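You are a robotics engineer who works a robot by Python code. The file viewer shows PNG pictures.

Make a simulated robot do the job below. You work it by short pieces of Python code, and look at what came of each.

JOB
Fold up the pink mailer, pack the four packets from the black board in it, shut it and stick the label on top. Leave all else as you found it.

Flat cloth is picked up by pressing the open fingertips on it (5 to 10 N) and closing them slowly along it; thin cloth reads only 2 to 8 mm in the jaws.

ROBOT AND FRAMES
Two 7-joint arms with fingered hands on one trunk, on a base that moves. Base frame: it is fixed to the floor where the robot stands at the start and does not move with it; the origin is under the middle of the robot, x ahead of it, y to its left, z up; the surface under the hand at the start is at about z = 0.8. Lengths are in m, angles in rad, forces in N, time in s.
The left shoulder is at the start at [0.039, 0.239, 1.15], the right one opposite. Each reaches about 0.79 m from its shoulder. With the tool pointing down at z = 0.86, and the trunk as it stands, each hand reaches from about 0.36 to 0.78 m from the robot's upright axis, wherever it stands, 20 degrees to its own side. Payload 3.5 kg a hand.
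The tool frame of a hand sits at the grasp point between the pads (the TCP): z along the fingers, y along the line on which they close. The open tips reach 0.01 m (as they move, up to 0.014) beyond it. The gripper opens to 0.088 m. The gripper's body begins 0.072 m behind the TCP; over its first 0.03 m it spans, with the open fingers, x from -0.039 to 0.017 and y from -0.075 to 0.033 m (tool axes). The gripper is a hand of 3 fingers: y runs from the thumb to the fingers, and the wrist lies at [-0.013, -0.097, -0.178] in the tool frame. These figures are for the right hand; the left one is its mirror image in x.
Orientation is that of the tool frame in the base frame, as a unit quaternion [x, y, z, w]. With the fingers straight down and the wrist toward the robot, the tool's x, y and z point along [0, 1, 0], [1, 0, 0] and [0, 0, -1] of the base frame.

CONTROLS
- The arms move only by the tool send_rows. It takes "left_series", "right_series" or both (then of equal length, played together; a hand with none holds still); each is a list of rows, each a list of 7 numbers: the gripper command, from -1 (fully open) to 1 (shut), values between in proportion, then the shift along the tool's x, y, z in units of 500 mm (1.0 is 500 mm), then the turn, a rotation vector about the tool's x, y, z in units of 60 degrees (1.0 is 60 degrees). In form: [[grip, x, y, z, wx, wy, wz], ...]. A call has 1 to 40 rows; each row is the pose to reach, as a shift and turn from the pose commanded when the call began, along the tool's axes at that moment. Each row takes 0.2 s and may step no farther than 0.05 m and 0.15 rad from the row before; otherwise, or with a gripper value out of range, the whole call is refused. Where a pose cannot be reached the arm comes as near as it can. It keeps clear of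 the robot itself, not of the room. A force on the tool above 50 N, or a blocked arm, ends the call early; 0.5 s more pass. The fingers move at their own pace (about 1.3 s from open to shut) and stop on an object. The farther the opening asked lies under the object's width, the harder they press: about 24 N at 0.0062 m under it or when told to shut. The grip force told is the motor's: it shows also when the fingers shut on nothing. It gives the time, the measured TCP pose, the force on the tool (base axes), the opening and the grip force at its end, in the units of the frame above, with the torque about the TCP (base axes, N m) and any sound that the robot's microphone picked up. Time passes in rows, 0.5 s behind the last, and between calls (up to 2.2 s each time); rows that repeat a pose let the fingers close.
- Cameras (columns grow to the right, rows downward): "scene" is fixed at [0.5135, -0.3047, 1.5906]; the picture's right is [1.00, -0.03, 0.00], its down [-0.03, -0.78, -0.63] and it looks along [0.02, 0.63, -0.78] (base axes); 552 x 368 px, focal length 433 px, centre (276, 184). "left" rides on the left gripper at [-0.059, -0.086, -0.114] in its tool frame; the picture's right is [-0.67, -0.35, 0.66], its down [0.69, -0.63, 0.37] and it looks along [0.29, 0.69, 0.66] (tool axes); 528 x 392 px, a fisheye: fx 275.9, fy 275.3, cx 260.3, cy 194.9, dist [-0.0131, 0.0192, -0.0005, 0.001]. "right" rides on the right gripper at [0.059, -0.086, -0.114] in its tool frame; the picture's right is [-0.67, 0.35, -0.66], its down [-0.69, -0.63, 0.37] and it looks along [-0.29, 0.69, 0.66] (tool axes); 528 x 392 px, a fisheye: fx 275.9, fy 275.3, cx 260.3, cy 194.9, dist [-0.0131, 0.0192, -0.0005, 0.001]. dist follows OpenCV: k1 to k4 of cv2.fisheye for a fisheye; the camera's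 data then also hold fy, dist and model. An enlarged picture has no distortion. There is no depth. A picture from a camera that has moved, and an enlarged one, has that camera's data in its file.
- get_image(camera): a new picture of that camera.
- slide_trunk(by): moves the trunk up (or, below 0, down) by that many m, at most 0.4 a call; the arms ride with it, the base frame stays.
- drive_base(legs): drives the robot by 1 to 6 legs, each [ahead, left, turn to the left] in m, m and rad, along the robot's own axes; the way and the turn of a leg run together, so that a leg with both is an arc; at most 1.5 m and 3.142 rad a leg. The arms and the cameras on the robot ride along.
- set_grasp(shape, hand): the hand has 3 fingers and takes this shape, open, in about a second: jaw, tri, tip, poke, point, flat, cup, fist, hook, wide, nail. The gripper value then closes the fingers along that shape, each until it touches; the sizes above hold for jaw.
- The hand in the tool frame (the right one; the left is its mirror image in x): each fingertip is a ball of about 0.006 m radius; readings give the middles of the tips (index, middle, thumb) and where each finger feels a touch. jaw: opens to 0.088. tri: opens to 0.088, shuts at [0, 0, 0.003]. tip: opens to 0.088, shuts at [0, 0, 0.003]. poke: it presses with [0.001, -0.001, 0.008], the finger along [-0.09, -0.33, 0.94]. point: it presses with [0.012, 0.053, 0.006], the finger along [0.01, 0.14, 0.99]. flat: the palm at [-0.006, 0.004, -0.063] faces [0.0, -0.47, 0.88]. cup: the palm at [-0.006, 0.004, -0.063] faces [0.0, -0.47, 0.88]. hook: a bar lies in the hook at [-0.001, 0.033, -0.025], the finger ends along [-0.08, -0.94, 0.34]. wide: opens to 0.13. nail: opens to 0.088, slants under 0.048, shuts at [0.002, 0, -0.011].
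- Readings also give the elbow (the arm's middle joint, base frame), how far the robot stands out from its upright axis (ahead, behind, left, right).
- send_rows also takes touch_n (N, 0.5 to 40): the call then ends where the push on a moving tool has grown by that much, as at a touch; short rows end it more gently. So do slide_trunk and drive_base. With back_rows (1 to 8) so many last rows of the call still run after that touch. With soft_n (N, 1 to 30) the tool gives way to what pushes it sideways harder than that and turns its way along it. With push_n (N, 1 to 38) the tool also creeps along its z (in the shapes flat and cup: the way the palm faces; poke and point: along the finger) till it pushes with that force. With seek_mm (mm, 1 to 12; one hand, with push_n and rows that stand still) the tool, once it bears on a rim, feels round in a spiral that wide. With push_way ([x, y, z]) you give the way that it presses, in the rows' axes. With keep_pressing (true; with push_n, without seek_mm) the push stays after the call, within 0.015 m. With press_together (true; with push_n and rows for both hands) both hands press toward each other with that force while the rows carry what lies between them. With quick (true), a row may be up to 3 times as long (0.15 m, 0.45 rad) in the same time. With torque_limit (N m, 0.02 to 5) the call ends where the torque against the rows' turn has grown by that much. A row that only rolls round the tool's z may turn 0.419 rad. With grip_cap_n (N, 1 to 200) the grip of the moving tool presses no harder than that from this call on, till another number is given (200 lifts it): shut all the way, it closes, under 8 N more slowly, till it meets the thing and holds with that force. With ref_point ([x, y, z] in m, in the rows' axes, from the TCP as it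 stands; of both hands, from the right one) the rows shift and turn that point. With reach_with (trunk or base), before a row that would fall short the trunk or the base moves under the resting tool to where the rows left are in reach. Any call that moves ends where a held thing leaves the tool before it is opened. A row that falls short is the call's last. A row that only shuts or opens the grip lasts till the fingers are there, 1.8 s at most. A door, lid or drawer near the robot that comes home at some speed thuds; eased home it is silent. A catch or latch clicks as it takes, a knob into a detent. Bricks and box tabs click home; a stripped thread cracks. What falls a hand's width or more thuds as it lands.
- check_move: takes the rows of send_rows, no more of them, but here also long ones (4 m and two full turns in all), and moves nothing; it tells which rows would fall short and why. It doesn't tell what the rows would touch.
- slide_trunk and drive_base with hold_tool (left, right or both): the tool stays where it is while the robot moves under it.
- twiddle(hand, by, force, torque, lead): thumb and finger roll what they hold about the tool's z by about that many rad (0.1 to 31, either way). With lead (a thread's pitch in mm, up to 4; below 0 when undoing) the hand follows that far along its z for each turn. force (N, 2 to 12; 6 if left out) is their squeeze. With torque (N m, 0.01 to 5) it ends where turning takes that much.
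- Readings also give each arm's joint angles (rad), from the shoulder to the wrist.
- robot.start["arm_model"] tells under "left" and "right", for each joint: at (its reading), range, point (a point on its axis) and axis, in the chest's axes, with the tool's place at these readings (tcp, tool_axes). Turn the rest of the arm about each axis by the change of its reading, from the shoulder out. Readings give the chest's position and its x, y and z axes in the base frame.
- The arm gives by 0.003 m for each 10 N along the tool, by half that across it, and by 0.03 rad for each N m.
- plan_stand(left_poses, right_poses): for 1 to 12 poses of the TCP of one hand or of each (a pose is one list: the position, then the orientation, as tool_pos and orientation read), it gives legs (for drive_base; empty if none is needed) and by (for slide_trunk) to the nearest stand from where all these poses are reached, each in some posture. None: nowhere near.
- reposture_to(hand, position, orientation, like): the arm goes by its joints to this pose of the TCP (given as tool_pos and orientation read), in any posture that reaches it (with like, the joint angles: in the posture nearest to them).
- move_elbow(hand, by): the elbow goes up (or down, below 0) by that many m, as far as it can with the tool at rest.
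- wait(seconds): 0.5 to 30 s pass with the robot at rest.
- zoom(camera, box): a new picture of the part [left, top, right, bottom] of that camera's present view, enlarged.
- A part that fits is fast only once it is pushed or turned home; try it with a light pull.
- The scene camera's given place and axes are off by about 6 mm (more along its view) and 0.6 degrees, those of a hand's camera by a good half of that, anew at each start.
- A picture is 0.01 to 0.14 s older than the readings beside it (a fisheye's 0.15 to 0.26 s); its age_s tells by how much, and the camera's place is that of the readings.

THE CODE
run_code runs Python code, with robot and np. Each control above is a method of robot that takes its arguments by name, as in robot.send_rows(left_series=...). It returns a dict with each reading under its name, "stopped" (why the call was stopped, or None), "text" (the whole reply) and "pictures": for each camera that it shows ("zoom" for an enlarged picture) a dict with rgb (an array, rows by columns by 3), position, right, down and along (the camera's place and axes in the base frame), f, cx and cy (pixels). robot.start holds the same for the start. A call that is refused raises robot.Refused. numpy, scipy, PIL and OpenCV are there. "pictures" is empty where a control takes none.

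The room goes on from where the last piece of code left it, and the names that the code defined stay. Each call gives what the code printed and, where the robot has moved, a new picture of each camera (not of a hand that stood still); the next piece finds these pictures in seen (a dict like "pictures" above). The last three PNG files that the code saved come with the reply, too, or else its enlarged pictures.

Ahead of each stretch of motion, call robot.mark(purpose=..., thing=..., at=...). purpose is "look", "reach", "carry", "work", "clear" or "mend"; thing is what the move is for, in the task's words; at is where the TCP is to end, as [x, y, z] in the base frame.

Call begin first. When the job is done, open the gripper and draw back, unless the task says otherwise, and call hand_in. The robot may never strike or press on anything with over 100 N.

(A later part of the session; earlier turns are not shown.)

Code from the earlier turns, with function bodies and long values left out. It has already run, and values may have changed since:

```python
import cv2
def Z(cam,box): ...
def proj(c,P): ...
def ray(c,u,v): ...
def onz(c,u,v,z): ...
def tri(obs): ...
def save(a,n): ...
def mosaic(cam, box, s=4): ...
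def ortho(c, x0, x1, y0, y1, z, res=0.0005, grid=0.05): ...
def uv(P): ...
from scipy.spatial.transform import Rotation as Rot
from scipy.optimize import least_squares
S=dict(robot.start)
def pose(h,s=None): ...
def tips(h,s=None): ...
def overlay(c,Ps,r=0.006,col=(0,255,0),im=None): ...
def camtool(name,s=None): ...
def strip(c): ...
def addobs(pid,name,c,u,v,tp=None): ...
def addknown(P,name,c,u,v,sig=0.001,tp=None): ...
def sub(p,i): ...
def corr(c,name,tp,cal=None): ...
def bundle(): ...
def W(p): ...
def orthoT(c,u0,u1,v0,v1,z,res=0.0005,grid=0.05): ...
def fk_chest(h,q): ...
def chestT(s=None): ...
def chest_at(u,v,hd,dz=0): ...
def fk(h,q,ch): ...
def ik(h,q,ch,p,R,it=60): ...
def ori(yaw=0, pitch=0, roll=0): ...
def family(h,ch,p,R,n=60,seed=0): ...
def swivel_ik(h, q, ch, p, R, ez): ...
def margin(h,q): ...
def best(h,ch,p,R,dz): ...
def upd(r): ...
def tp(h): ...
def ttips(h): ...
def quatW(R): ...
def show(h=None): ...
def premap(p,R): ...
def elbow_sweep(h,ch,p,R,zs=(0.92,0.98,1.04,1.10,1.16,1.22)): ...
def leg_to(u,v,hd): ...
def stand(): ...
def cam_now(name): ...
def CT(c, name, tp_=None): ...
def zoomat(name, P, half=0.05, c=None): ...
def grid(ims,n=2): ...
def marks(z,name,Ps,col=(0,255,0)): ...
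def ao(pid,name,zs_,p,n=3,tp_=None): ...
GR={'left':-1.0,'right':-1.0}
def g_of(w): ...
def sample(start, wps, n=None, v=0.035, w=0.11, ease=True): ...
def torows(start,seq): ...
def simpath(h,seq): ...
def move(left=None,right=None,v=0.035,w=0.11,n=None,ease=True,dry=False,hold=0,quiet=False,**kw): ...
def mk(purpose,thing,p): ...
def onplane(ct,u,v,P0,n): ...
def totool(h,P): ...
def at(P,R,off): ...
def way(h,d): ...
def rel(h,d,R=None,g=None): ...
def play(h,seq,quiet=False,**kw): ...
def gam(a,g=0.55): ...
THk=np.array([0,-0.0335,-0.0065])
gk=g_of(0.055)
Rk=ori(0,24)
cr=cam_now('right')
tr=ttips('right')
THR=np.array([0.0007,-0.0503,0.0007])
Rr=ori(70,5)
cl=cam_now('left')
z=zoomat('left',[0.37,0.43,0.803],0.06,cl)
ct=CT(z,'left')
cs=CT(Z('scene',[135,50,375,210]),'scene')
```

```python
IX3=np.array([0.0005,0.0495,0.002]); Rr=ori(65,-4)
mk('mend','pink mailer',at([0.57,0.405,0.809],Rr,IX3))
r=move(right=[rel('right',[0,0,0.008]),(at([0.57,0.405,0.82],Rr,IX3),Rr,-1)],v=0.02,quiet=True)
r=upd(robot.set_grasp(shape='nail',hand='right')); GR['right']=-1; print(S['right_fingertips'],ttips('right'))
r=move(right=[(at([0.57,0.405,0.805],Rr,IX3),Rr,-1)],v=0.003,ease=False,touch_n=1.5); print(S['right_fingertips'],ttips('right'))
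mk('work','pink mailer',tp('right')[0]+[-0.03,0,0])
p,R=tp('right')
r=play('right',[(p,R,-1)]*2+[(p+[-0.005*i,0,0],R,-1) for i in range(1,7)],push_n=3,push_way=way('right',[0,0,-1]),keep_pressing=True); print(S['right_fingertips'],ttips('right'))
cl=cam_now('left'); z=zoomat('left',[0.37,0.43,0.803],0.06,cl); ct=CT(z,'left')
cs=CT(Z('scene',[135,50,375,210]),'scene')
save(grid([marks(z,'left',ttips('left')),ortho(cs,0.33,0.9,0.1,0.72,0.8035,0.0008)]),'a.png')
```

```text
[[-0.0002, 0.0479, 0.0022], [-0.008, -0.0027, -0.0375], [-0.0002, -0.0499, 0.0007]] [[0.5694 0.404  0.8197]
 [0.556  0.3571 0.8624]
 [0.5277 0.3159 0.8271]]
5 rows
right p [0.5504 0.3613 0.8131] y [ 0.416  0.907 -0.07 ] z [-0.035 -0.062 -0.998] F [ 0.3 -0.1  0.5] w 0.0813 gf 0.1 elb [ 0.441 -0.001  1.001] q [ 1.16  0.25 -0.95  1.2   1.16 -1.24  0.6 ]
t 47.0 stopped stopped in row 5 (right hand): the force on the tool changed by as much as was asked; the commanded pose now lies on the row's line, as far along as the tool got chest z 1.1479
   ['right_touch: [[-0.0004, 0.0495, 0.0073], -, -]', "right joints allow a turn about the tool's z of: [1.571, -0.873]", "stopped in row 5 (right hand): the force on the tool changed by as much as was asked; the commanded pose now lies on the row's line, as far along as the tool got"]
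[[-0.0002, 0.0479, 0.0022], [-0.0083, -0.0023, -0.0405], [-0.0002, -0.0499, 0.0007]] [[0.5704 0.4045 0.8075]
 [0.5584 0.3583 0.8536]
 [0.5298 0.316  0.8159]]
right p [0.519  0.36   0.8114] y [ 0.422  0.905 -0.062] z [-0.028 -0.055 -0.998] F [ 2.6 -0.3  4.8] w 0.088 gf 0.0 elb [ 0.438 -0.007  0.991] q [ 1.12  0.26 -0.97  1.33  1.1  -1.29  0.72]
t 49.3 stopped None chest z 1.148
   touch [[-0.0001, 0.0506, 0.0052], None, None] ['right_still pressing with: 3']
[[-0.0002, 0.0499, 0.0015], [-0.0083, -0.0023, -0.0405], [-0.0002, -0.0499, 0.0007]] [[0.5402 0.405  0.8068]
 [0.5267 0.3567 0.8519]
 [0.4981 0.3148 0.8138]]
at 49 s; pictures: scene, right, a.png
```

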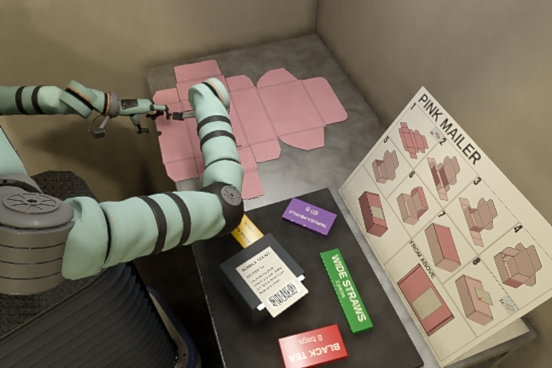

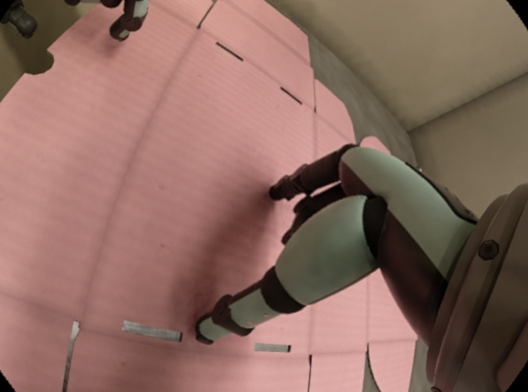

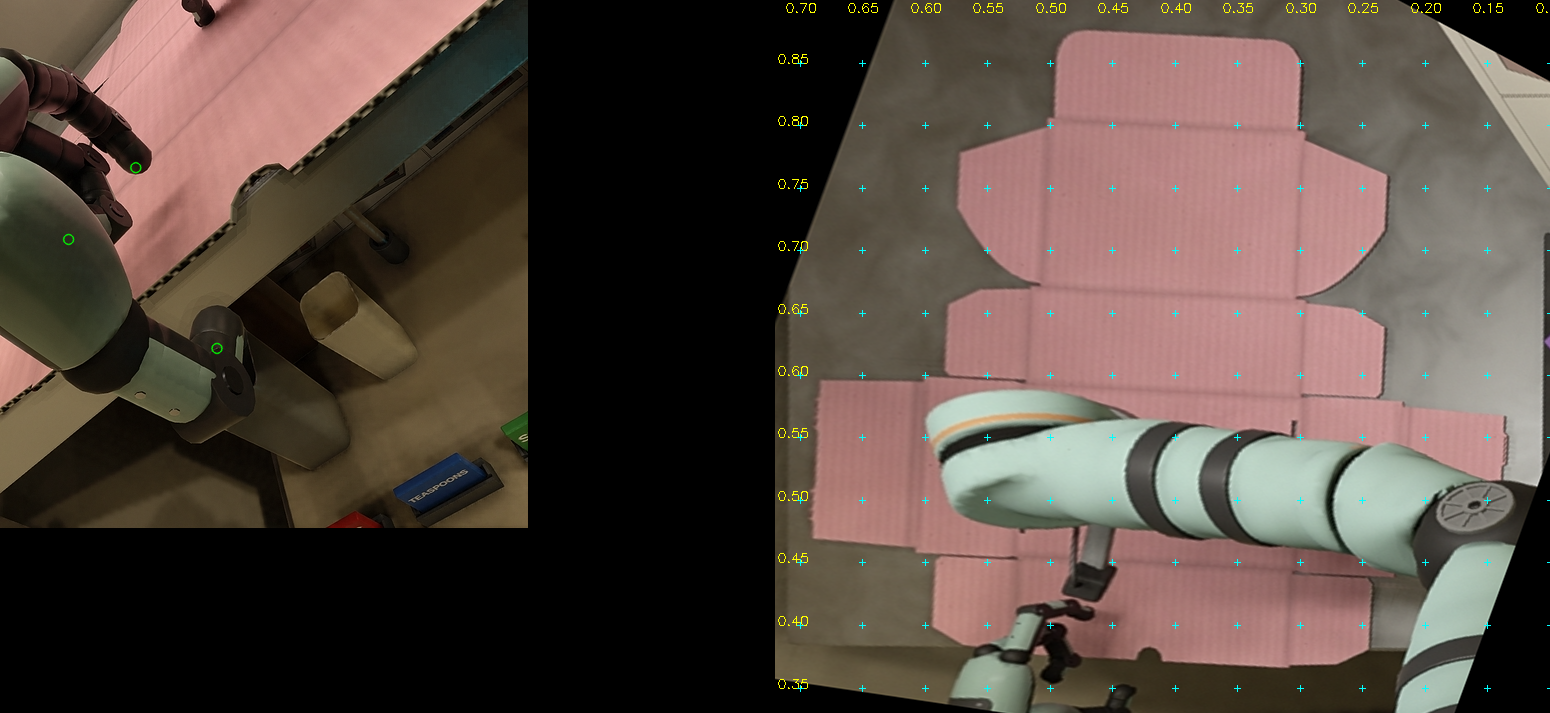

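```python
mk('work','pink mailer',tp('right')[0]+[-0.02,0,0])
p,R=tp('right')
r=play('right',[(p,R,-1)]*2+[(p+[-0.004*i,0,0],R,-1) for i in range(1,6)],push_n=7,push_way=way('right',[0,0,-1]),keep_pressing=True); print(S['right_fingertips'],ttips('right'))
cl=cam_now('left'); z=zoomat('left',[0.37,0.43,0.803],0.06,cl); ct=CT(z,'left')
cs=CT(Z('scene',[135,50,375,210]),'scene')
save(grid([marks(z,'left',ttips('left')),ortho(cs,0.33,0.9,0.1,0.72,0.8035,0.0008)]),'a.png')
```

```text
right p [0.5008 0.3601 0.8105] y [ 0.424  0.904 -0.056] z [-0.026 -0.05  -0.998] F [ 2.1 -1.2  6.4] w 0.088 gf 0.0 elb [ 0.432 -0.01   0.985] q [ 1.09  0.26 -0.99  1.4   1.07 -1.33  0.79]
t 51.2 stopped None chest z 1.1483
   touch [[0.0001, 0.0533, 0.0049], None, None] ['right_still pressing with: 7']
[[-0.0002, 0.0514, 0.0013], [-0.0083, -0.0023, -0.0405], [-0.0002, -0.0499, 0.0007]] [[0.5228 0.4064 0.8063]
 [0.5084 0.3565 0.851 ]
 [0.4798 0.3149 0.8126]]
at 51 s; pictures: scene, right, a.png
```

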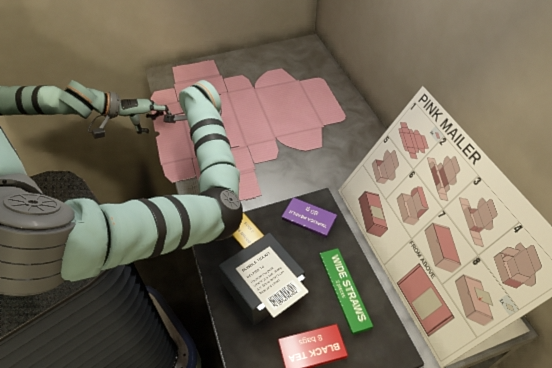

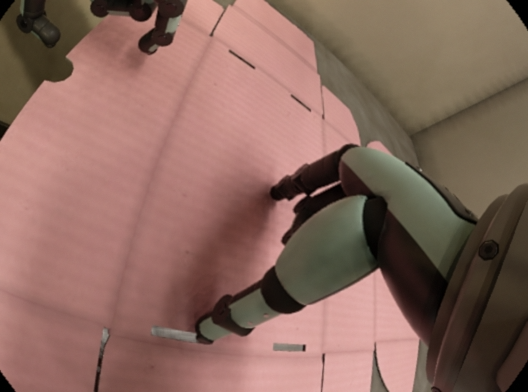

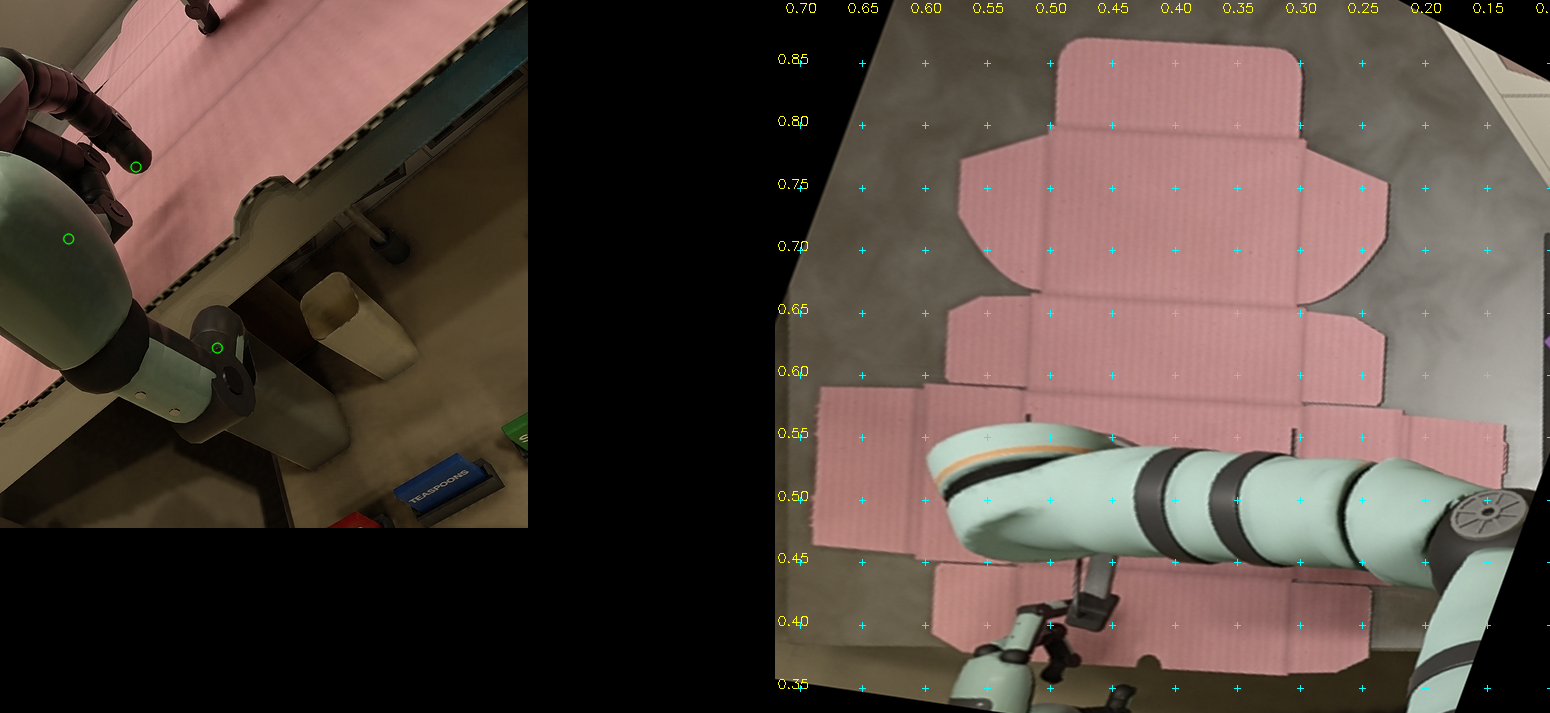

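```python
Rr=ori(82,0.5)
wr=[rel('right',[0,0,0.008]),(at([0.553,0.395,0.816],Rr,IX3),Rr,-1)]
wl=[(at([0.352,0.455,0.789],Rk,THk),Rk,gk),(at([0.369,0.455,0.789],Rk,THk),Rk,gk)]
mk('reach','front wall of the pink mailer',wl[-1][0])
r=move(left=wl,right=wr,v=0.015); print(ttips('left'))
r=move(right=[(at([0.553,0.395,0.805],Rr,IX3),Rr,-1)],v=0.003,ease=False,touch_n=2,quiet=True)
r=upd(robot.send_rows(right_series=[[-1,0,0,0,0,0,0]]*3,push_n=7,keep_pressing=True)); show('right'); print(S.get('right_touch'),ttips('right'))
cl=cam_now('left'); z=zoomat('left',[0.37,0.44,0.80],0.045,cl); ct=CT(z,'left')
cr=cam_now('right'); z2=zoomat('right',[0.42,0.39,0.803],0.1,cr); c2=CT(z2,'right')
save(grid([marks(z,'left',ttips('left')),ortho(c2,0.34,0.5,0.29,0.5,0.8033,0.0003,0.01)]),'a.png')
```

```text
5 rows
left p [0.4019 0.4551 0.7956] y [0.912 0.002 0.409] z [ 0.409 -0.004 -0.912] F [ 0.3 -0.2  0.7] w 0.0558 gf 0.0 elb [-0.033  0.56   0.93 ] q [ 0.09  0.83 -0.46  2.14  0.32 -0.78  0.86]
right p [0.5463 0.3466 0.8147] y [ 0.132  0.991 -0.01 ] z [-0.002 -0.01  -1.   ] F [0.5 0.  0.4] w 0.0876 gf 0.0 elb [ 0.446 -0.022  1.   ] q [ 1.12  0.32 -0.93  1.24  1.36 -1.15  0.16]
t 53.4 stopped None chest z 1.1484
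   ["left joints allow a turn about the tool's z of: [4.887, -1.222]", "right joints allow a turn about the tool's z of: [1.92, -0.873]"]
[[0.4295 0.455  0.8149]
 [0.3827 0.4623 0.8306]
 [0.3686 0.4554 0.7875]]
right p [0.5454 0.3462 0.8088] y [0.14  0.99  0.005] z [-0.005  0.005 -1.   ] F [-0.4  0.4  5.1] w 0.0826 gf 0.1 elb [ 0.441 -0.025  0.994] q [ 1.11  0.32 -0.92  1.23  1.35 -1.13  0.14]
t 55.7 stopped None chest z 1.1476
[[-0.0003, 0.0499, 0.0066], None, [0.0, -0.0509, 0.0057]] [[0.5523 0.3953 0.8067]
 [0.5535 0.3426 0.8492]
 [0.538  0.2958 0.8074]]
at 56 s; pictures: scene, right, left, a.png
```

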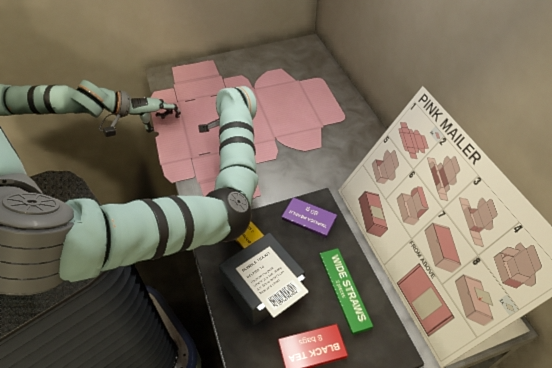

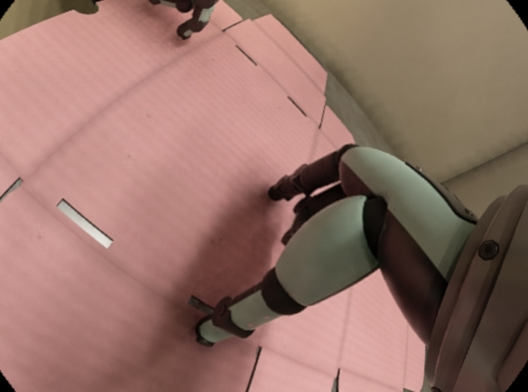

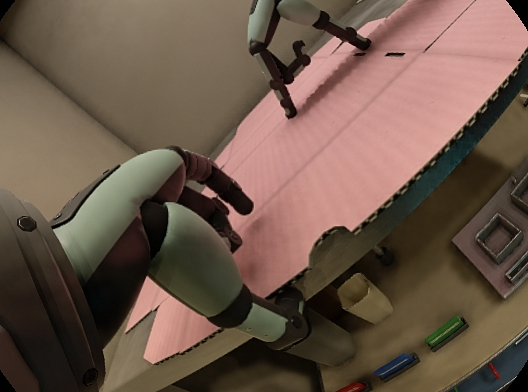

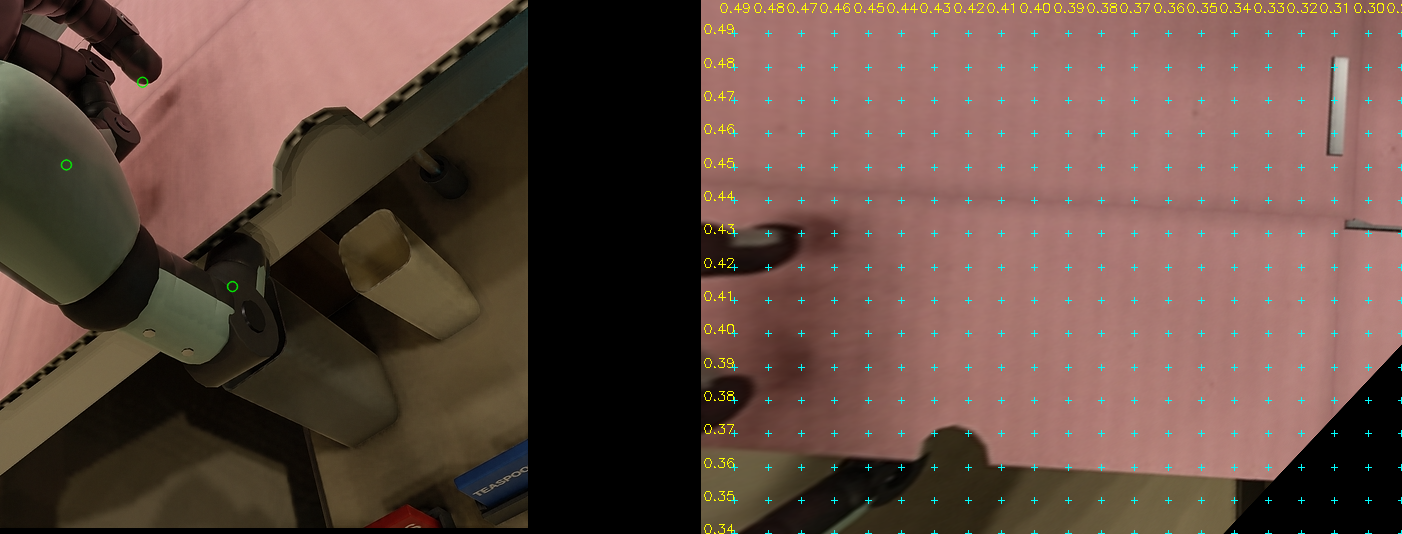

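```python
def arcF(th,r=0.067,v=0.455,H=(0.4425,0.802),o=0.0075):
    t=np.radians(th); return np.array([H[0]-r*np.cos(t)-o*np.sin(t),v,H[1]+r*np.sin(t)-o*np.cos(t)])
wl=[(at([0.369,0.455,0.808],Rk,THk),Rk,gk)]
for th,r_ in [(20,0.069),(35,0.067),(50,0.066),(65,0.066),(80,0.066),(95,0.066),(105,0.066),(115,0.066)]:
    R=ori(0,np.interp(th,[20,80],[24,10])); wl.append((at(arcF(th,r_),R,THk),R,gk))
mk('work','front wall of the pink mailer',wl[-1][0])
r=move(left=wl,v=0.009,hold=3); print(ttips('left'),ttips('right'))
save(grid([zoomat('scene',[0.45,0.47,0.84],0.12)['rgb']]),'a.png')
```

```text
17 rows
left p [0.4969 0.4549 0.8654] y [ 0.984 -0.001  0.179] z [ 0.179  0.007 -0.984] F [-3.9  0.2 -2.3] w 0.0558 gf 0.0 elb [0.111 0.584 0.966] q [ 0.63  0.82 -0.55  1.96  0.92 -1.31  0.93]
t 59.9 stopped None chest z 1.1481
   ['left_mean force: [-3.61, -0.66, -1.67]', 'left_touch: [-, -, [-0.0017, -0.0304, -0.0084]]', 'right_mean force: [2.72, 1.13, 5.99]', 'right_still pressing with: 7', 'right_touch: [[0.0033, 0.0452, 0.009], -, -]', "left joints allow a turn about the tool's z of: [4.712, -1.92]"]
[[0.5283 0.4546 0.8775]
 [0.4866 0.4617 0.904 ]
 [0.4622 0.454  0.8652]] [[0.5535 0.3868 0.8115]
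 [0.5549 0.3413 0.8559]
 [0.5397 0.2963 0.8135]]
at 61 s; pictures: scene, right, left, a.png
```

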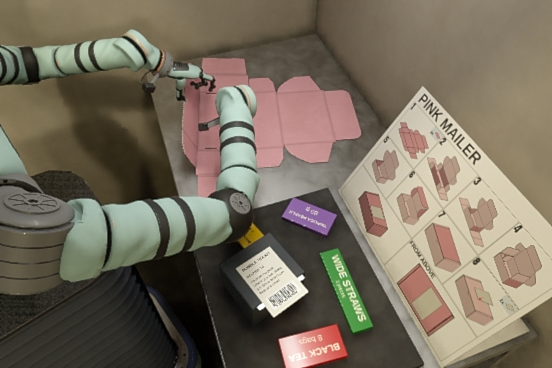

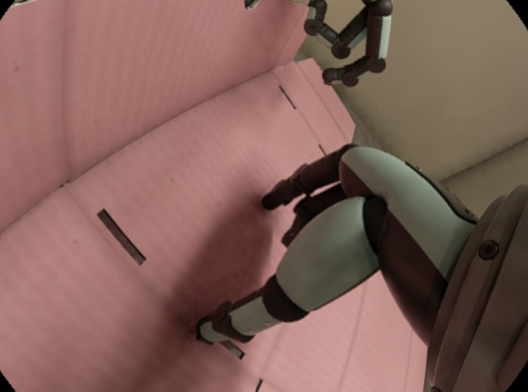

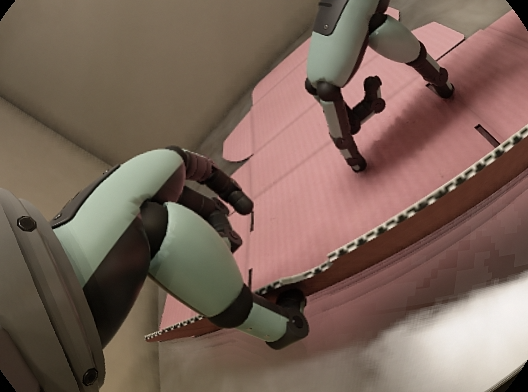

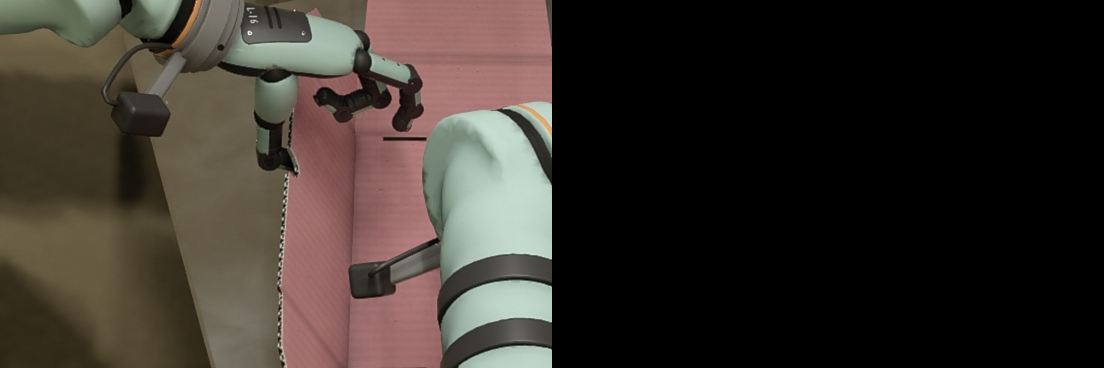

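```python
MB3=mosaic('scene',[150,40,380,215],5)
save(MB3['rgb'],'a.png')
save(ortho(CT(MB3,'scene'),0.35,0.93,0.05,0.74,0.8033,0.0005),'b.png')
show(); print(S['right_fingertips'])
```

```text
left p [0.4969 0.4549 0.8654] y [ 0.984 -0.001  0.179] z [ 0.179  0.007 -0.984] F [-3.9  0.2 -2.3] w 0.0558 gf 0.0 elb [0.111 0.584 0.966] q [ 0.63  0.82 -0.55  1.96  0.92 -1.31  0.93]
right p [0.547  0.3456 0.8155] y [0.142 0.99  0.02 ] z [ 0.001  0.02  -1.   ] F [ 3.5 -0.2  6.6] w 0.0741 gf 0.1 elb [ 0.448 -0.028  0.999] q [ 1.11  0.33 -0.92  1.26  1.34 -1.13  0.17]
t 59.9 stopped None chest z 1.1481
[[-0.0006, 0.0416, 0.0048], [-0.0083, -0.0023, -0.0405], [0.0002, -0.0499, 0.001]]
at 66 s; pictures: a.png, b.png
```

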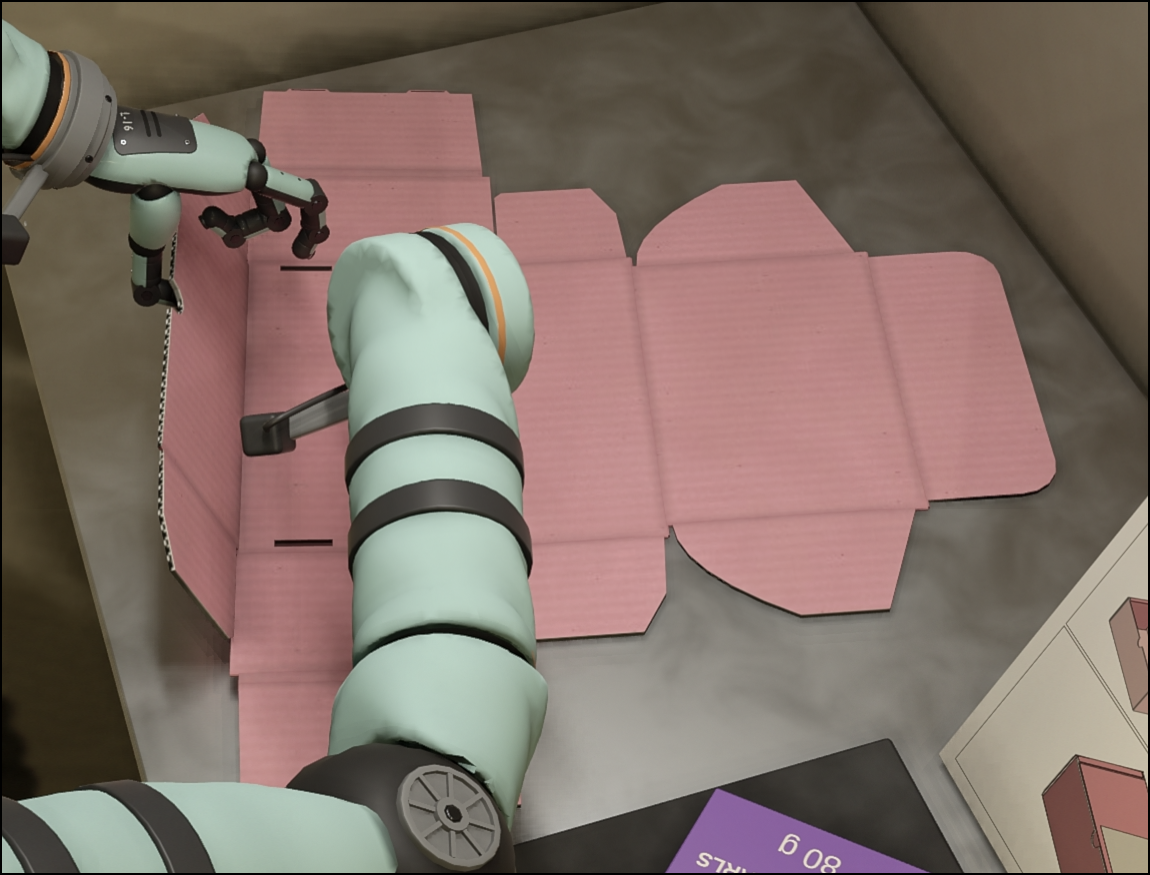

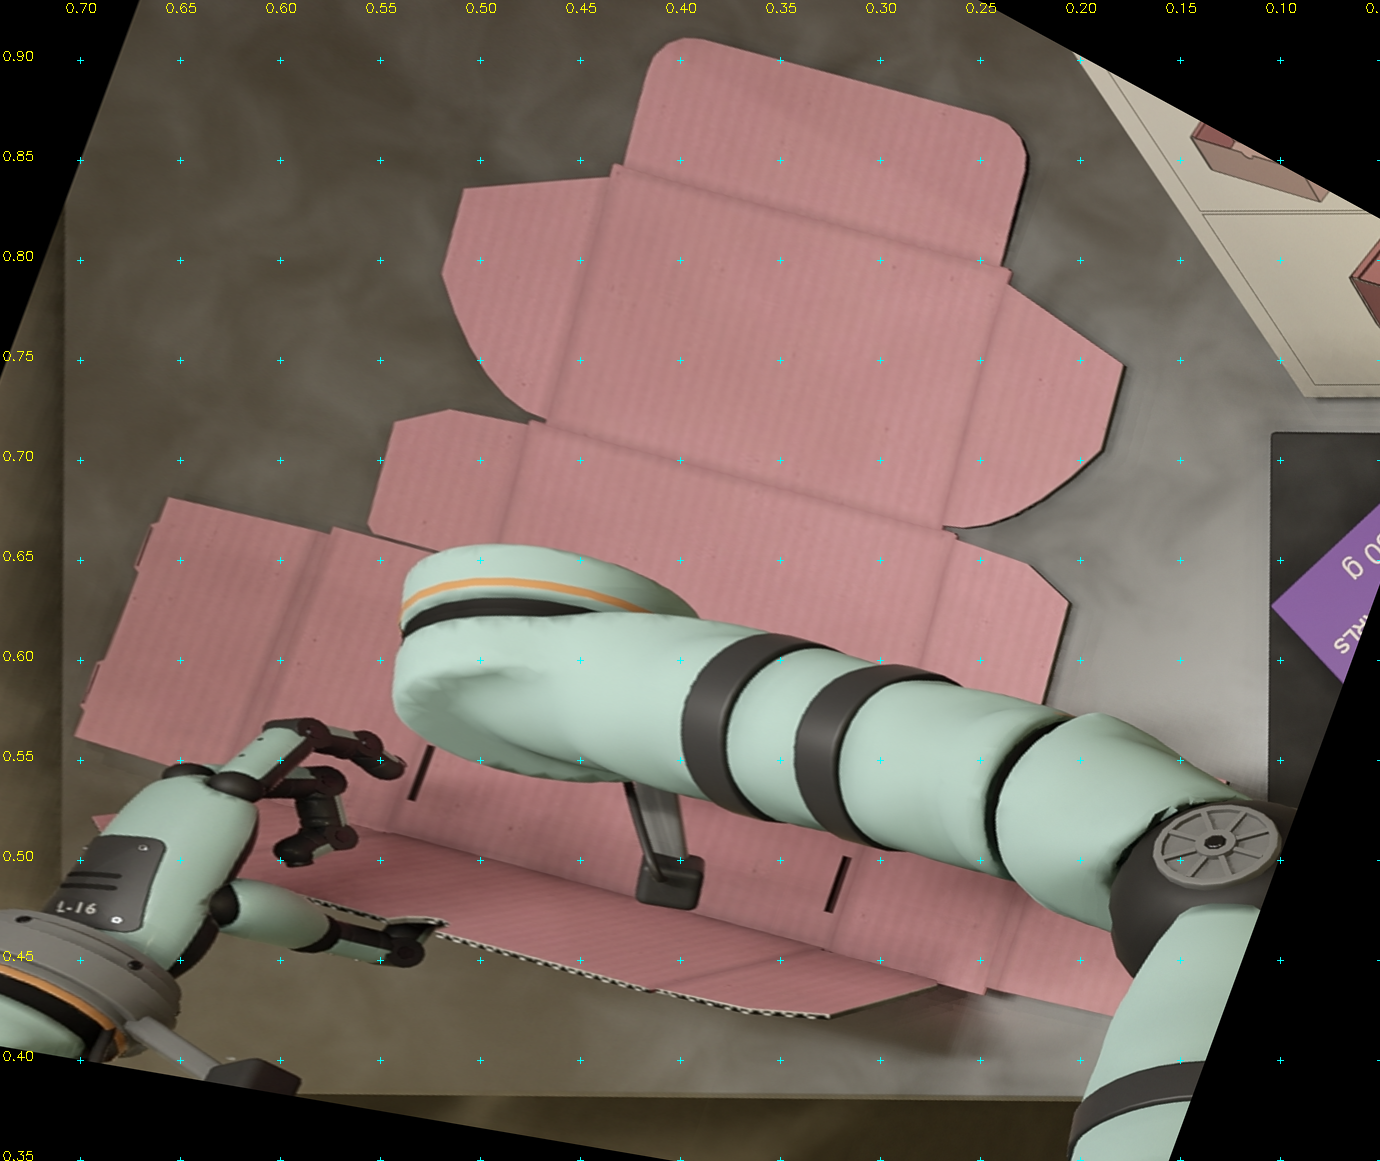

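```python
HA=0.0698
def panels(x):
    # x: dict u,v,z,yaw,pitch,roll + crease angles in degrees. returns dict name->(origin, ex, ey, n); inner surface
    g=lambda k:np.radians(x.get(k,0))
    R=Rot.from_euler('ZYX',[g('yaw'),g('pitch'),g('roll')]).as_matrix(); O=np.array([x['u'],x['v'],x.get('z',0.8032)])
    a,b,n=R.T; F={'base':(O,a,b,n)}
    def hinge(o,d,l,n,t): return (o,d*np.cos(t)+n*np.sin(t),l,n*np.cos(t)-d*np.sin(t))
    F['F']=hinge(O-HA*a,-a,b,n,g('F')); F['B']=hinge(O+HA*a,a,b,n,g('B'))
    o,d,l,m=F['B']; F['lid']=hinge(o+0.0775*d,d,l,m,g('lid'))
    o,d,l,m=F['lid']; F['tuck']=hinge(o+0.1345*d,d,l,m,g('tuck'))
    for s,sg in (('L',1),('R',-1)):
        for w in 'FB':
            o,d,l,m=F[w]; F['e'+w+s]=hinge(o+sg*0.110*l,sg*l,d,m,g('e'+w+s))
        o,d,l,m=F['lid']; F['d'+s]=hinge(o+sg*0.103*l,sg*l,d,m,g('d'+s))
        F['o'+s]=hinge(O+sg*0.1133*b,sg*b,a,n,g('o'+s))
        o,d,l,m=F['o'+s]; F['s'+s]=hinge(o+0.0787*d,d,l,m,g('t'+s)/2)
        o,d,l,m=F['s'+s]; F['i'+s]=hinge(o+0.006*d,d,l,m,g('t'+s)/2)
    return F
EAR=[(0,0.003),(0.061,0.003),(0.065,0.007),(0.065,0.059),(0.04,0.072),(0,0.075)]
DUST=[(0,0.003),(0.012,0.004),(0.028,0.012),(0.046,0.028),(0.069,0.059),(0.069,0.103),(0,0.127)]
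POLY={'base':[(-HA,-0.1133),(HA,-0.1133),(HA,0.1133),(-HA,0.1133)],
'F':[(0,-0.11),(0.0763,-0.11),(0.0763,-0.011),(0.0685,-0.008),(0.0653,0),(0.0685,0.008),(0.0763,0.011),(0.0763,0.11),(0,0.11)],
'B':[(0,-0.11),(0.0775,-0.11),(0.0775,0.11),(0,0.11)],'lid':[(0,-0.103),(0.1345,-0.103),(0.1345,0.103),(0,0.103)],
'tuck':[(0,-0.098),(0.0515,-0.098),(0.0656,-0.092),(0.0715,-0.078),(0.0715,0.078),(0.0656,0.092),(0.0515,0.098),(0,0.098)]}
for s in 'LR':
    POLY['eF'+s]=EAR;POLY['eB'+s]=EAR;POLY['d'+s]=DUST
    POLY['o'+s]=[(0,-0.0705),(0.0787,-0.0705),(0.0787,0.0705),(0,0.0705)];POLY['s'+s]=[(0,-0.066),(0.006,-0.066),(0.006,0.066),(0,0.066)]
    POLY['i'+s]=[(0,-0.066),(0.0765,-0.063),(0.0765,-0.05),(0.08,-0.048),(0.08,-0.025),(0.0765,-0.023),(0.0765,0.023),(0.08,0.025),(0.08,0.048),(0.0765,0.05),(0.0765,0.063),(0,0.066)]
def ppt(x,name,p,q,off=0.0,F=None):
    o,d,l,n=(F or panels(x))[name]; return o+p*d+q*l+off*n
def drawbox(ct,x,col=(0,255,0),im=None):
    im=ct['rgb'].copy() if im is None else im; F=panels(x)
    polys=[(k,v) for k,v in POLY.items()]+[('base',[(sa*0.0225,sb*0.1047),(sa*0.051,sb*0.1047),(sa*0.051,sb*0.1093),(sa*0.0225,sb*0.1093)]) for sa in(1,-1) for sb in (1,-1)]
    for k,pl in polys:
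        P=np.array([ppt(x,k,p,q,0,F) for p,q in pl+[pl[0]]])
        P=np.concatenate([np.linspace(a,b,8) for a,b in zip(P[:-1],P[1:])])
        ok=((P-ct['position'])@ct['along'])>0.02; Q=proj(ct,P)
        for i in range(len(P)-1):
            if ok[i] and ok[i+1] and np.abs(Q[i:i+2]).max()<5000: cv2.line(im,tuple((Q[i]*16).astype(int).tolist()),tuple((Q[i+1]*16).astype(int).tolist()),col,1,cv2.LINE_AA,4)
    return im
def fitbox(x,free,obs,prior=None):
    # obs: (camera, u, v, panel, p, q[, off])
    sc=np.array([0.001 if k in('u','v','z') else 1.0 for k in free])
    def res(y):
        xx=dict(x); xx.update(dict(zip(free,y))); F=panels(xx); r=[]
        for o in obs:
            P=ppt(xx,o[3],o[4],o[5],o[6] if len(o)>6 else 0,F); r+=list(np.cross(ray(o[0],o[1],o[2]),P-o[0]['position'])*1000)
        for k,(m,s) in (prior or {}).items(): r.append((xx[k]-m)/s)
        return np.array(r)
    o=least_squares(res,[x.get(k,0) for k in free],x_scale=sc,loss='soft_l1')
    xx=dict(x); xx.update({k:round(float(v),4 if k in('u','v','z') else 1) for k,v in zip(free,o.x)})
    print(xx,'res mm',np.round(np.linalg.norm(res(o.x)[:3*len(obs)].reshape(-1,3),axis=1),1)); return xx
c3=CT(MB3,'scene')
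X=dict(u=0.555,v=0.41,z=0.808,yaw=-15,F=60)
obs=[(c3,264,91,'iL',0.0765,-0.063),(c3,472,95,'iL',0.0765,0.063),(c3,490,177,'oL',0.0787,0.0705),(c3,230,675,'oR',0.0787,-0.0705),(c3,275,543,'base',-0.051,-0.107),(c3,332,542,'base',-0.0225,-0.107),(c3,280,268,'base',-0.051,0.107),
(c3,867,252,'lid',0.1345,0.103),(c3,929,507,'lid',0.1345,-0.103),(c3,669,538,'B',0.0775,-0.11),(c3,631,257,'B',0.0775,0.11),(c3,890,609,'dR',0.069,0.103),(c3,796,180,'dL',0.069,0.103),(c3,162,447,'F',0.0763,-0.11),(c3,171,311,'F',0.0763,-0.011),(c3,175,568,'eFR',0.065,0.059)]
X=fitbox(X,['u','v','z','yaw','pitch','roll','F','B','lid'],obs,{'z':(0.808,0.004)})
save(drawbox(c3,X),'a.png')
cl=CT(cam_now('left'),'left');cr=CT(cam_now('right'),'right')
save(cv2.resize(np.hstack([drawbox(cl,X),drawbox(cr,X)]),None,fx=1.5,fy=1.5),'b.png')
```

```text
{'u': 0.5502, 'v': 0.4073, 'z': 0.8078, 'yaw': -15.0, 'F': 66.6, 'pitch': 4.5, 'roll': -0.1, 'B': 4.4, 'lid': 0.7} res mm [0.5 0.5 0.  0.7 0.4 0.6 0.4 0.8 0.2 1.1 0.7 1.3 0.4 0.5 1.2 1.1]
at 69 s; pictures: a.png, b.png
```

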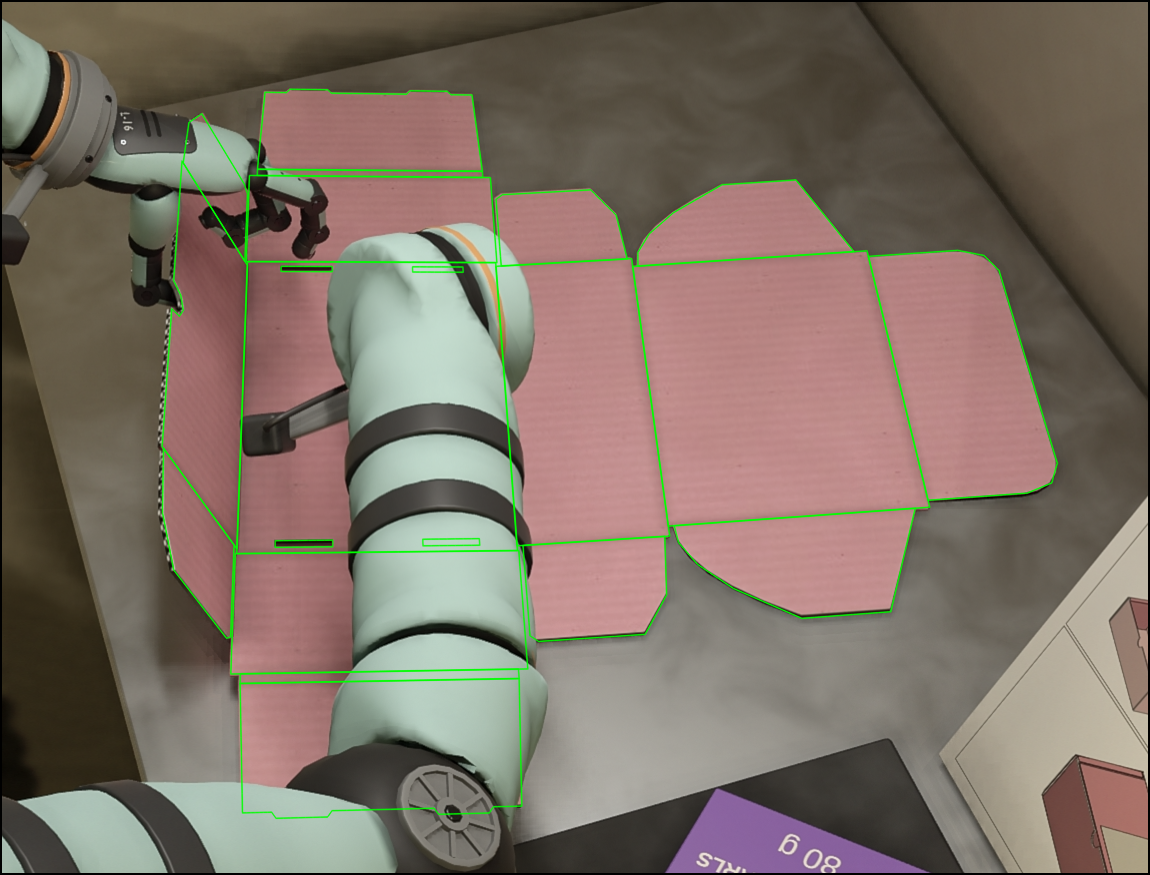

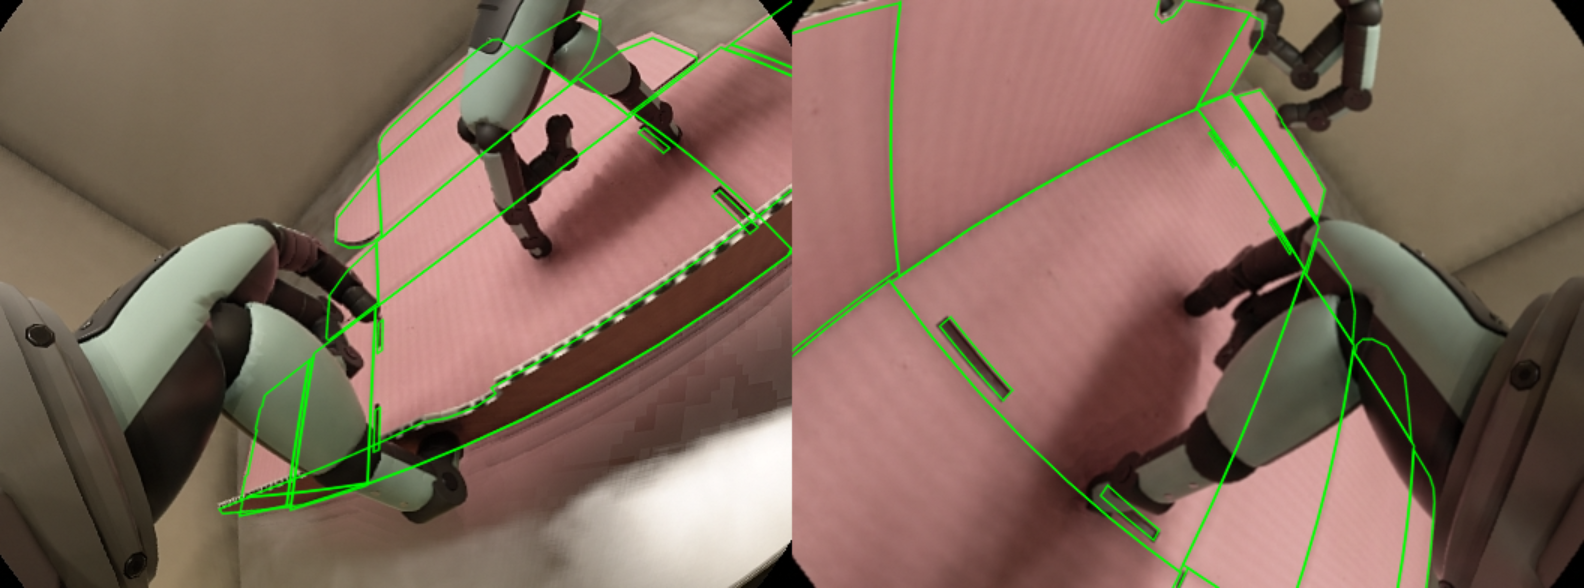

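```python
def BX(a,b,h,x=None):
    x=x or X; t=np.radians(x['yaw']); return np.array([x['u']+a*np.cos(t)-b*np.sin(t),x['v']+a*np.sin(t)+b*np.cos(t),0.8032+h])
def ob(yaw=0,pitch=0,roll=0,x=None): return ori((x or X)['yaw']+yaw,pitch,roll)
def arcFb(th,r,b,o=0.009):
    t=np.radians(th); return BX(-HA-r*np.cos(t)-o*np.sin(t),b,r*np.sin(t)-o*np.cos(t))
R=ob(5,10)
wl=[(at(arcFb(55,0.062,0.028),R,THk),R,gk),(at(arcFb(36,0.062,0.03),R,THk),R,gk)]
mk('mend','front wall of the pink mailer',wl[-1][0])
r=move(left=wl,v=0.008,hold=2)
def view(x=None,box=[150,40,380,215],s=4,hands=True):
    global CS,CL,CR
    x=x or X
    CS=CT(mosaic('scene',box,s),'scene'); save(drawbox(CS,x),'a.png')
    if hands:
        CL=CT(cam_now('left'),'left');CR=CT(cam_now('right'),'right')
        big=lambda c:dict(c,rgb=cv2.resize(c['rgb'],None,fx=1.5,fy=1.5,interpolation=cv2.INTER_CUBIC),f=c['f']*1.5,fy=c['fy']*1.5,cx=c['cx']*1.5,cy=c['cy']*1.5)
        CL=big(CL);CR=big(CR)
        save(np.hstack([drawbox(CL,x),drawbox(CR,x)]),'b.png')
X.update(z=0.8032,pitch=0,roll=0,B=0,lid=0,F=45)
view()
```

```text
7 rows
left p [0.4707 0.4619 0.8316] y [ 0.971 -0.169  0.166] z [ 0.163 -0.035 -0.986] F [1.3 0.6 0. ] w 0.0558 gf 0.2 elb [0.08  0.601 0.976] q [ 0.55  0.9  -0.56  1.93  1.02 -1.07  0.64]
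t 71.2 stopped None chest z 1.1479
   ['left_mean force: [0.15, -0.12, 0.11]', 'right_mean force: [-0.32, -1.96, 6.35]', 'right_still pressing with: 7', 'right_touch: [[0.0026, 0.0435, 0.0087], -, -]', "left joints allow a turn about the tool's z of: [4.538, -2.094]"]
at 75 s; pictures: scene, right, left, a.png, b.png
```

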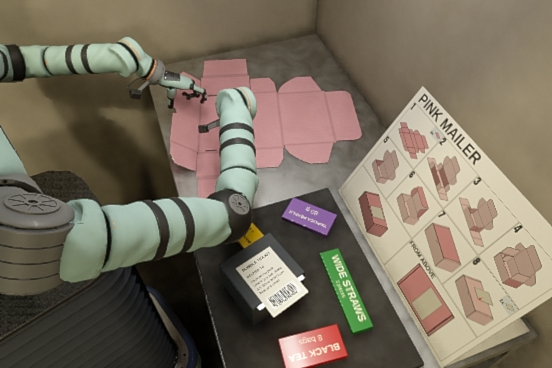

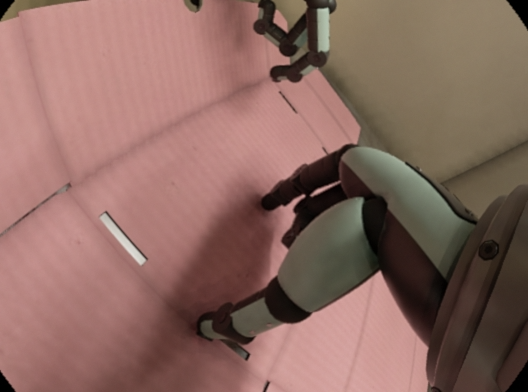

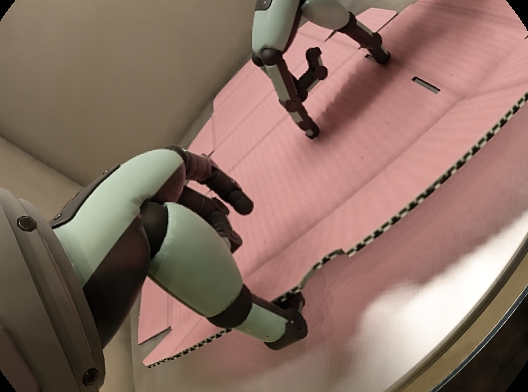

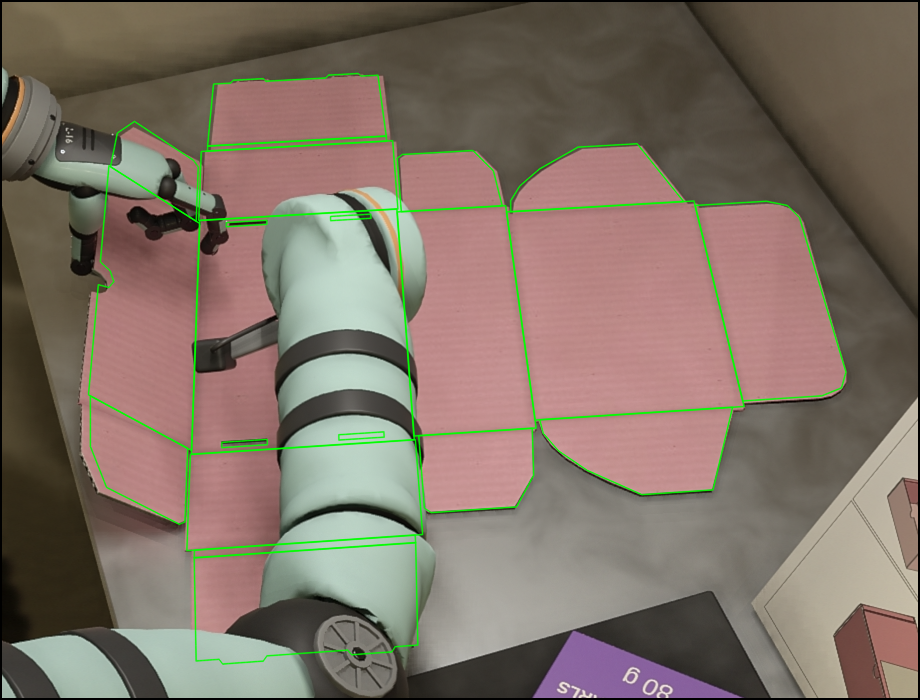

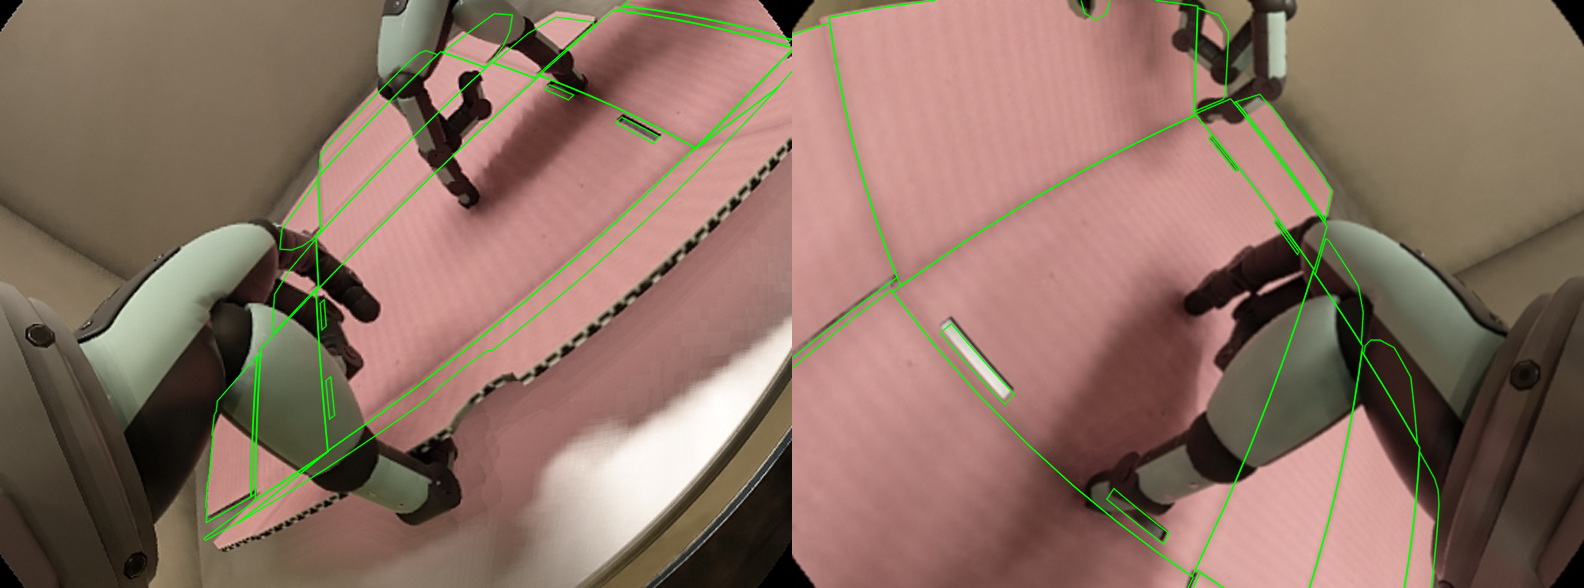

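```python
X=fitbox(X,['u','v','yaw','F'],[(CL,517,378,'F',0.0763,-0.011),(CS,92,292,'F',0.0763,-0.011),(CS,81,402,'F',0.0763,-0.11),(CS,741,407,'lid',0.1345,-0.103),(CS,697,203,'lid',0.1345,0.103),(CS,185,551,'oR',0.0787,-0.0705),(CS,382,76,'iL',0.0765,0.063),(CS,222,443,'base',-0.051,-0.107)])
def tobox(P,x=None):
    x=x or X; t=np.radians(x['yaw']); d=np.atleast_2d(P)-[x['u'],x['v'],0.8032]
    return np.squeeze(np.stack([d[:,0]*np.cos(t)+d[:,1]*np.sin(t),-d[:,0]*np.sin(t)+d[:,1]*np.cos(t),d[:,2]],1))
print(tobox(ttips('right')),tobox(ttips('left')))
wl=[(at(arcFb(30,0.060,0.0),ob(3,16),THk),ob(3,16),gk),(at(arcFb(33,0.063,-0.022),ob(0,22),THk),ob(0,22),gk)]
for th in [50,65,80,95,110,125]:
    R=ob(0,np.interp(th,[35,110],[22,42])); wl.append((at(arcFb(th,0.064,-0.022),R,THk),R,gk))
move(left=wl,v=0.01,dry=True)
```

```text
{'u': 0.5509, 'v': 0.4066, 'z': 0.8032, 'yaw': -15.5, 'F': 38.1, 'pitch': 0, 'roll': 0, 'B': 0, 'lid': 0} res mm [1.1 0.3 0.5 2.6 0.4 0.6 0.6 1.1]
[[ 0.0046 -0.021   0.0049]
 [ 0.0194 -0.0614  0.0492]
 [ 0.0169 -0.109   0.0069]] [[-0.0606  0.0348  0.0401]
 [-0.1024  0.0382  0.0671]
 [-0.1271  0.0289  0.0293]]
18 rows every row is in reach
left fingertips at the last pose, as now bent (base frame): [[0.411, 0.536, 0.905], [0.361, 0.541, 0.907], [0.36, 0.534, 0.862]]
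left {'margin': np.float64(0.44), 'err': np.float64(0.0002), 'vmax': np.float64(0.595), 'elb_zmin': np.float64(0.913), 'q': array([ 0.44,  0.64, -0.5 ,  1.87,  0.56, -0.46,  0.38])}
at 78 s; pictures: scene
```

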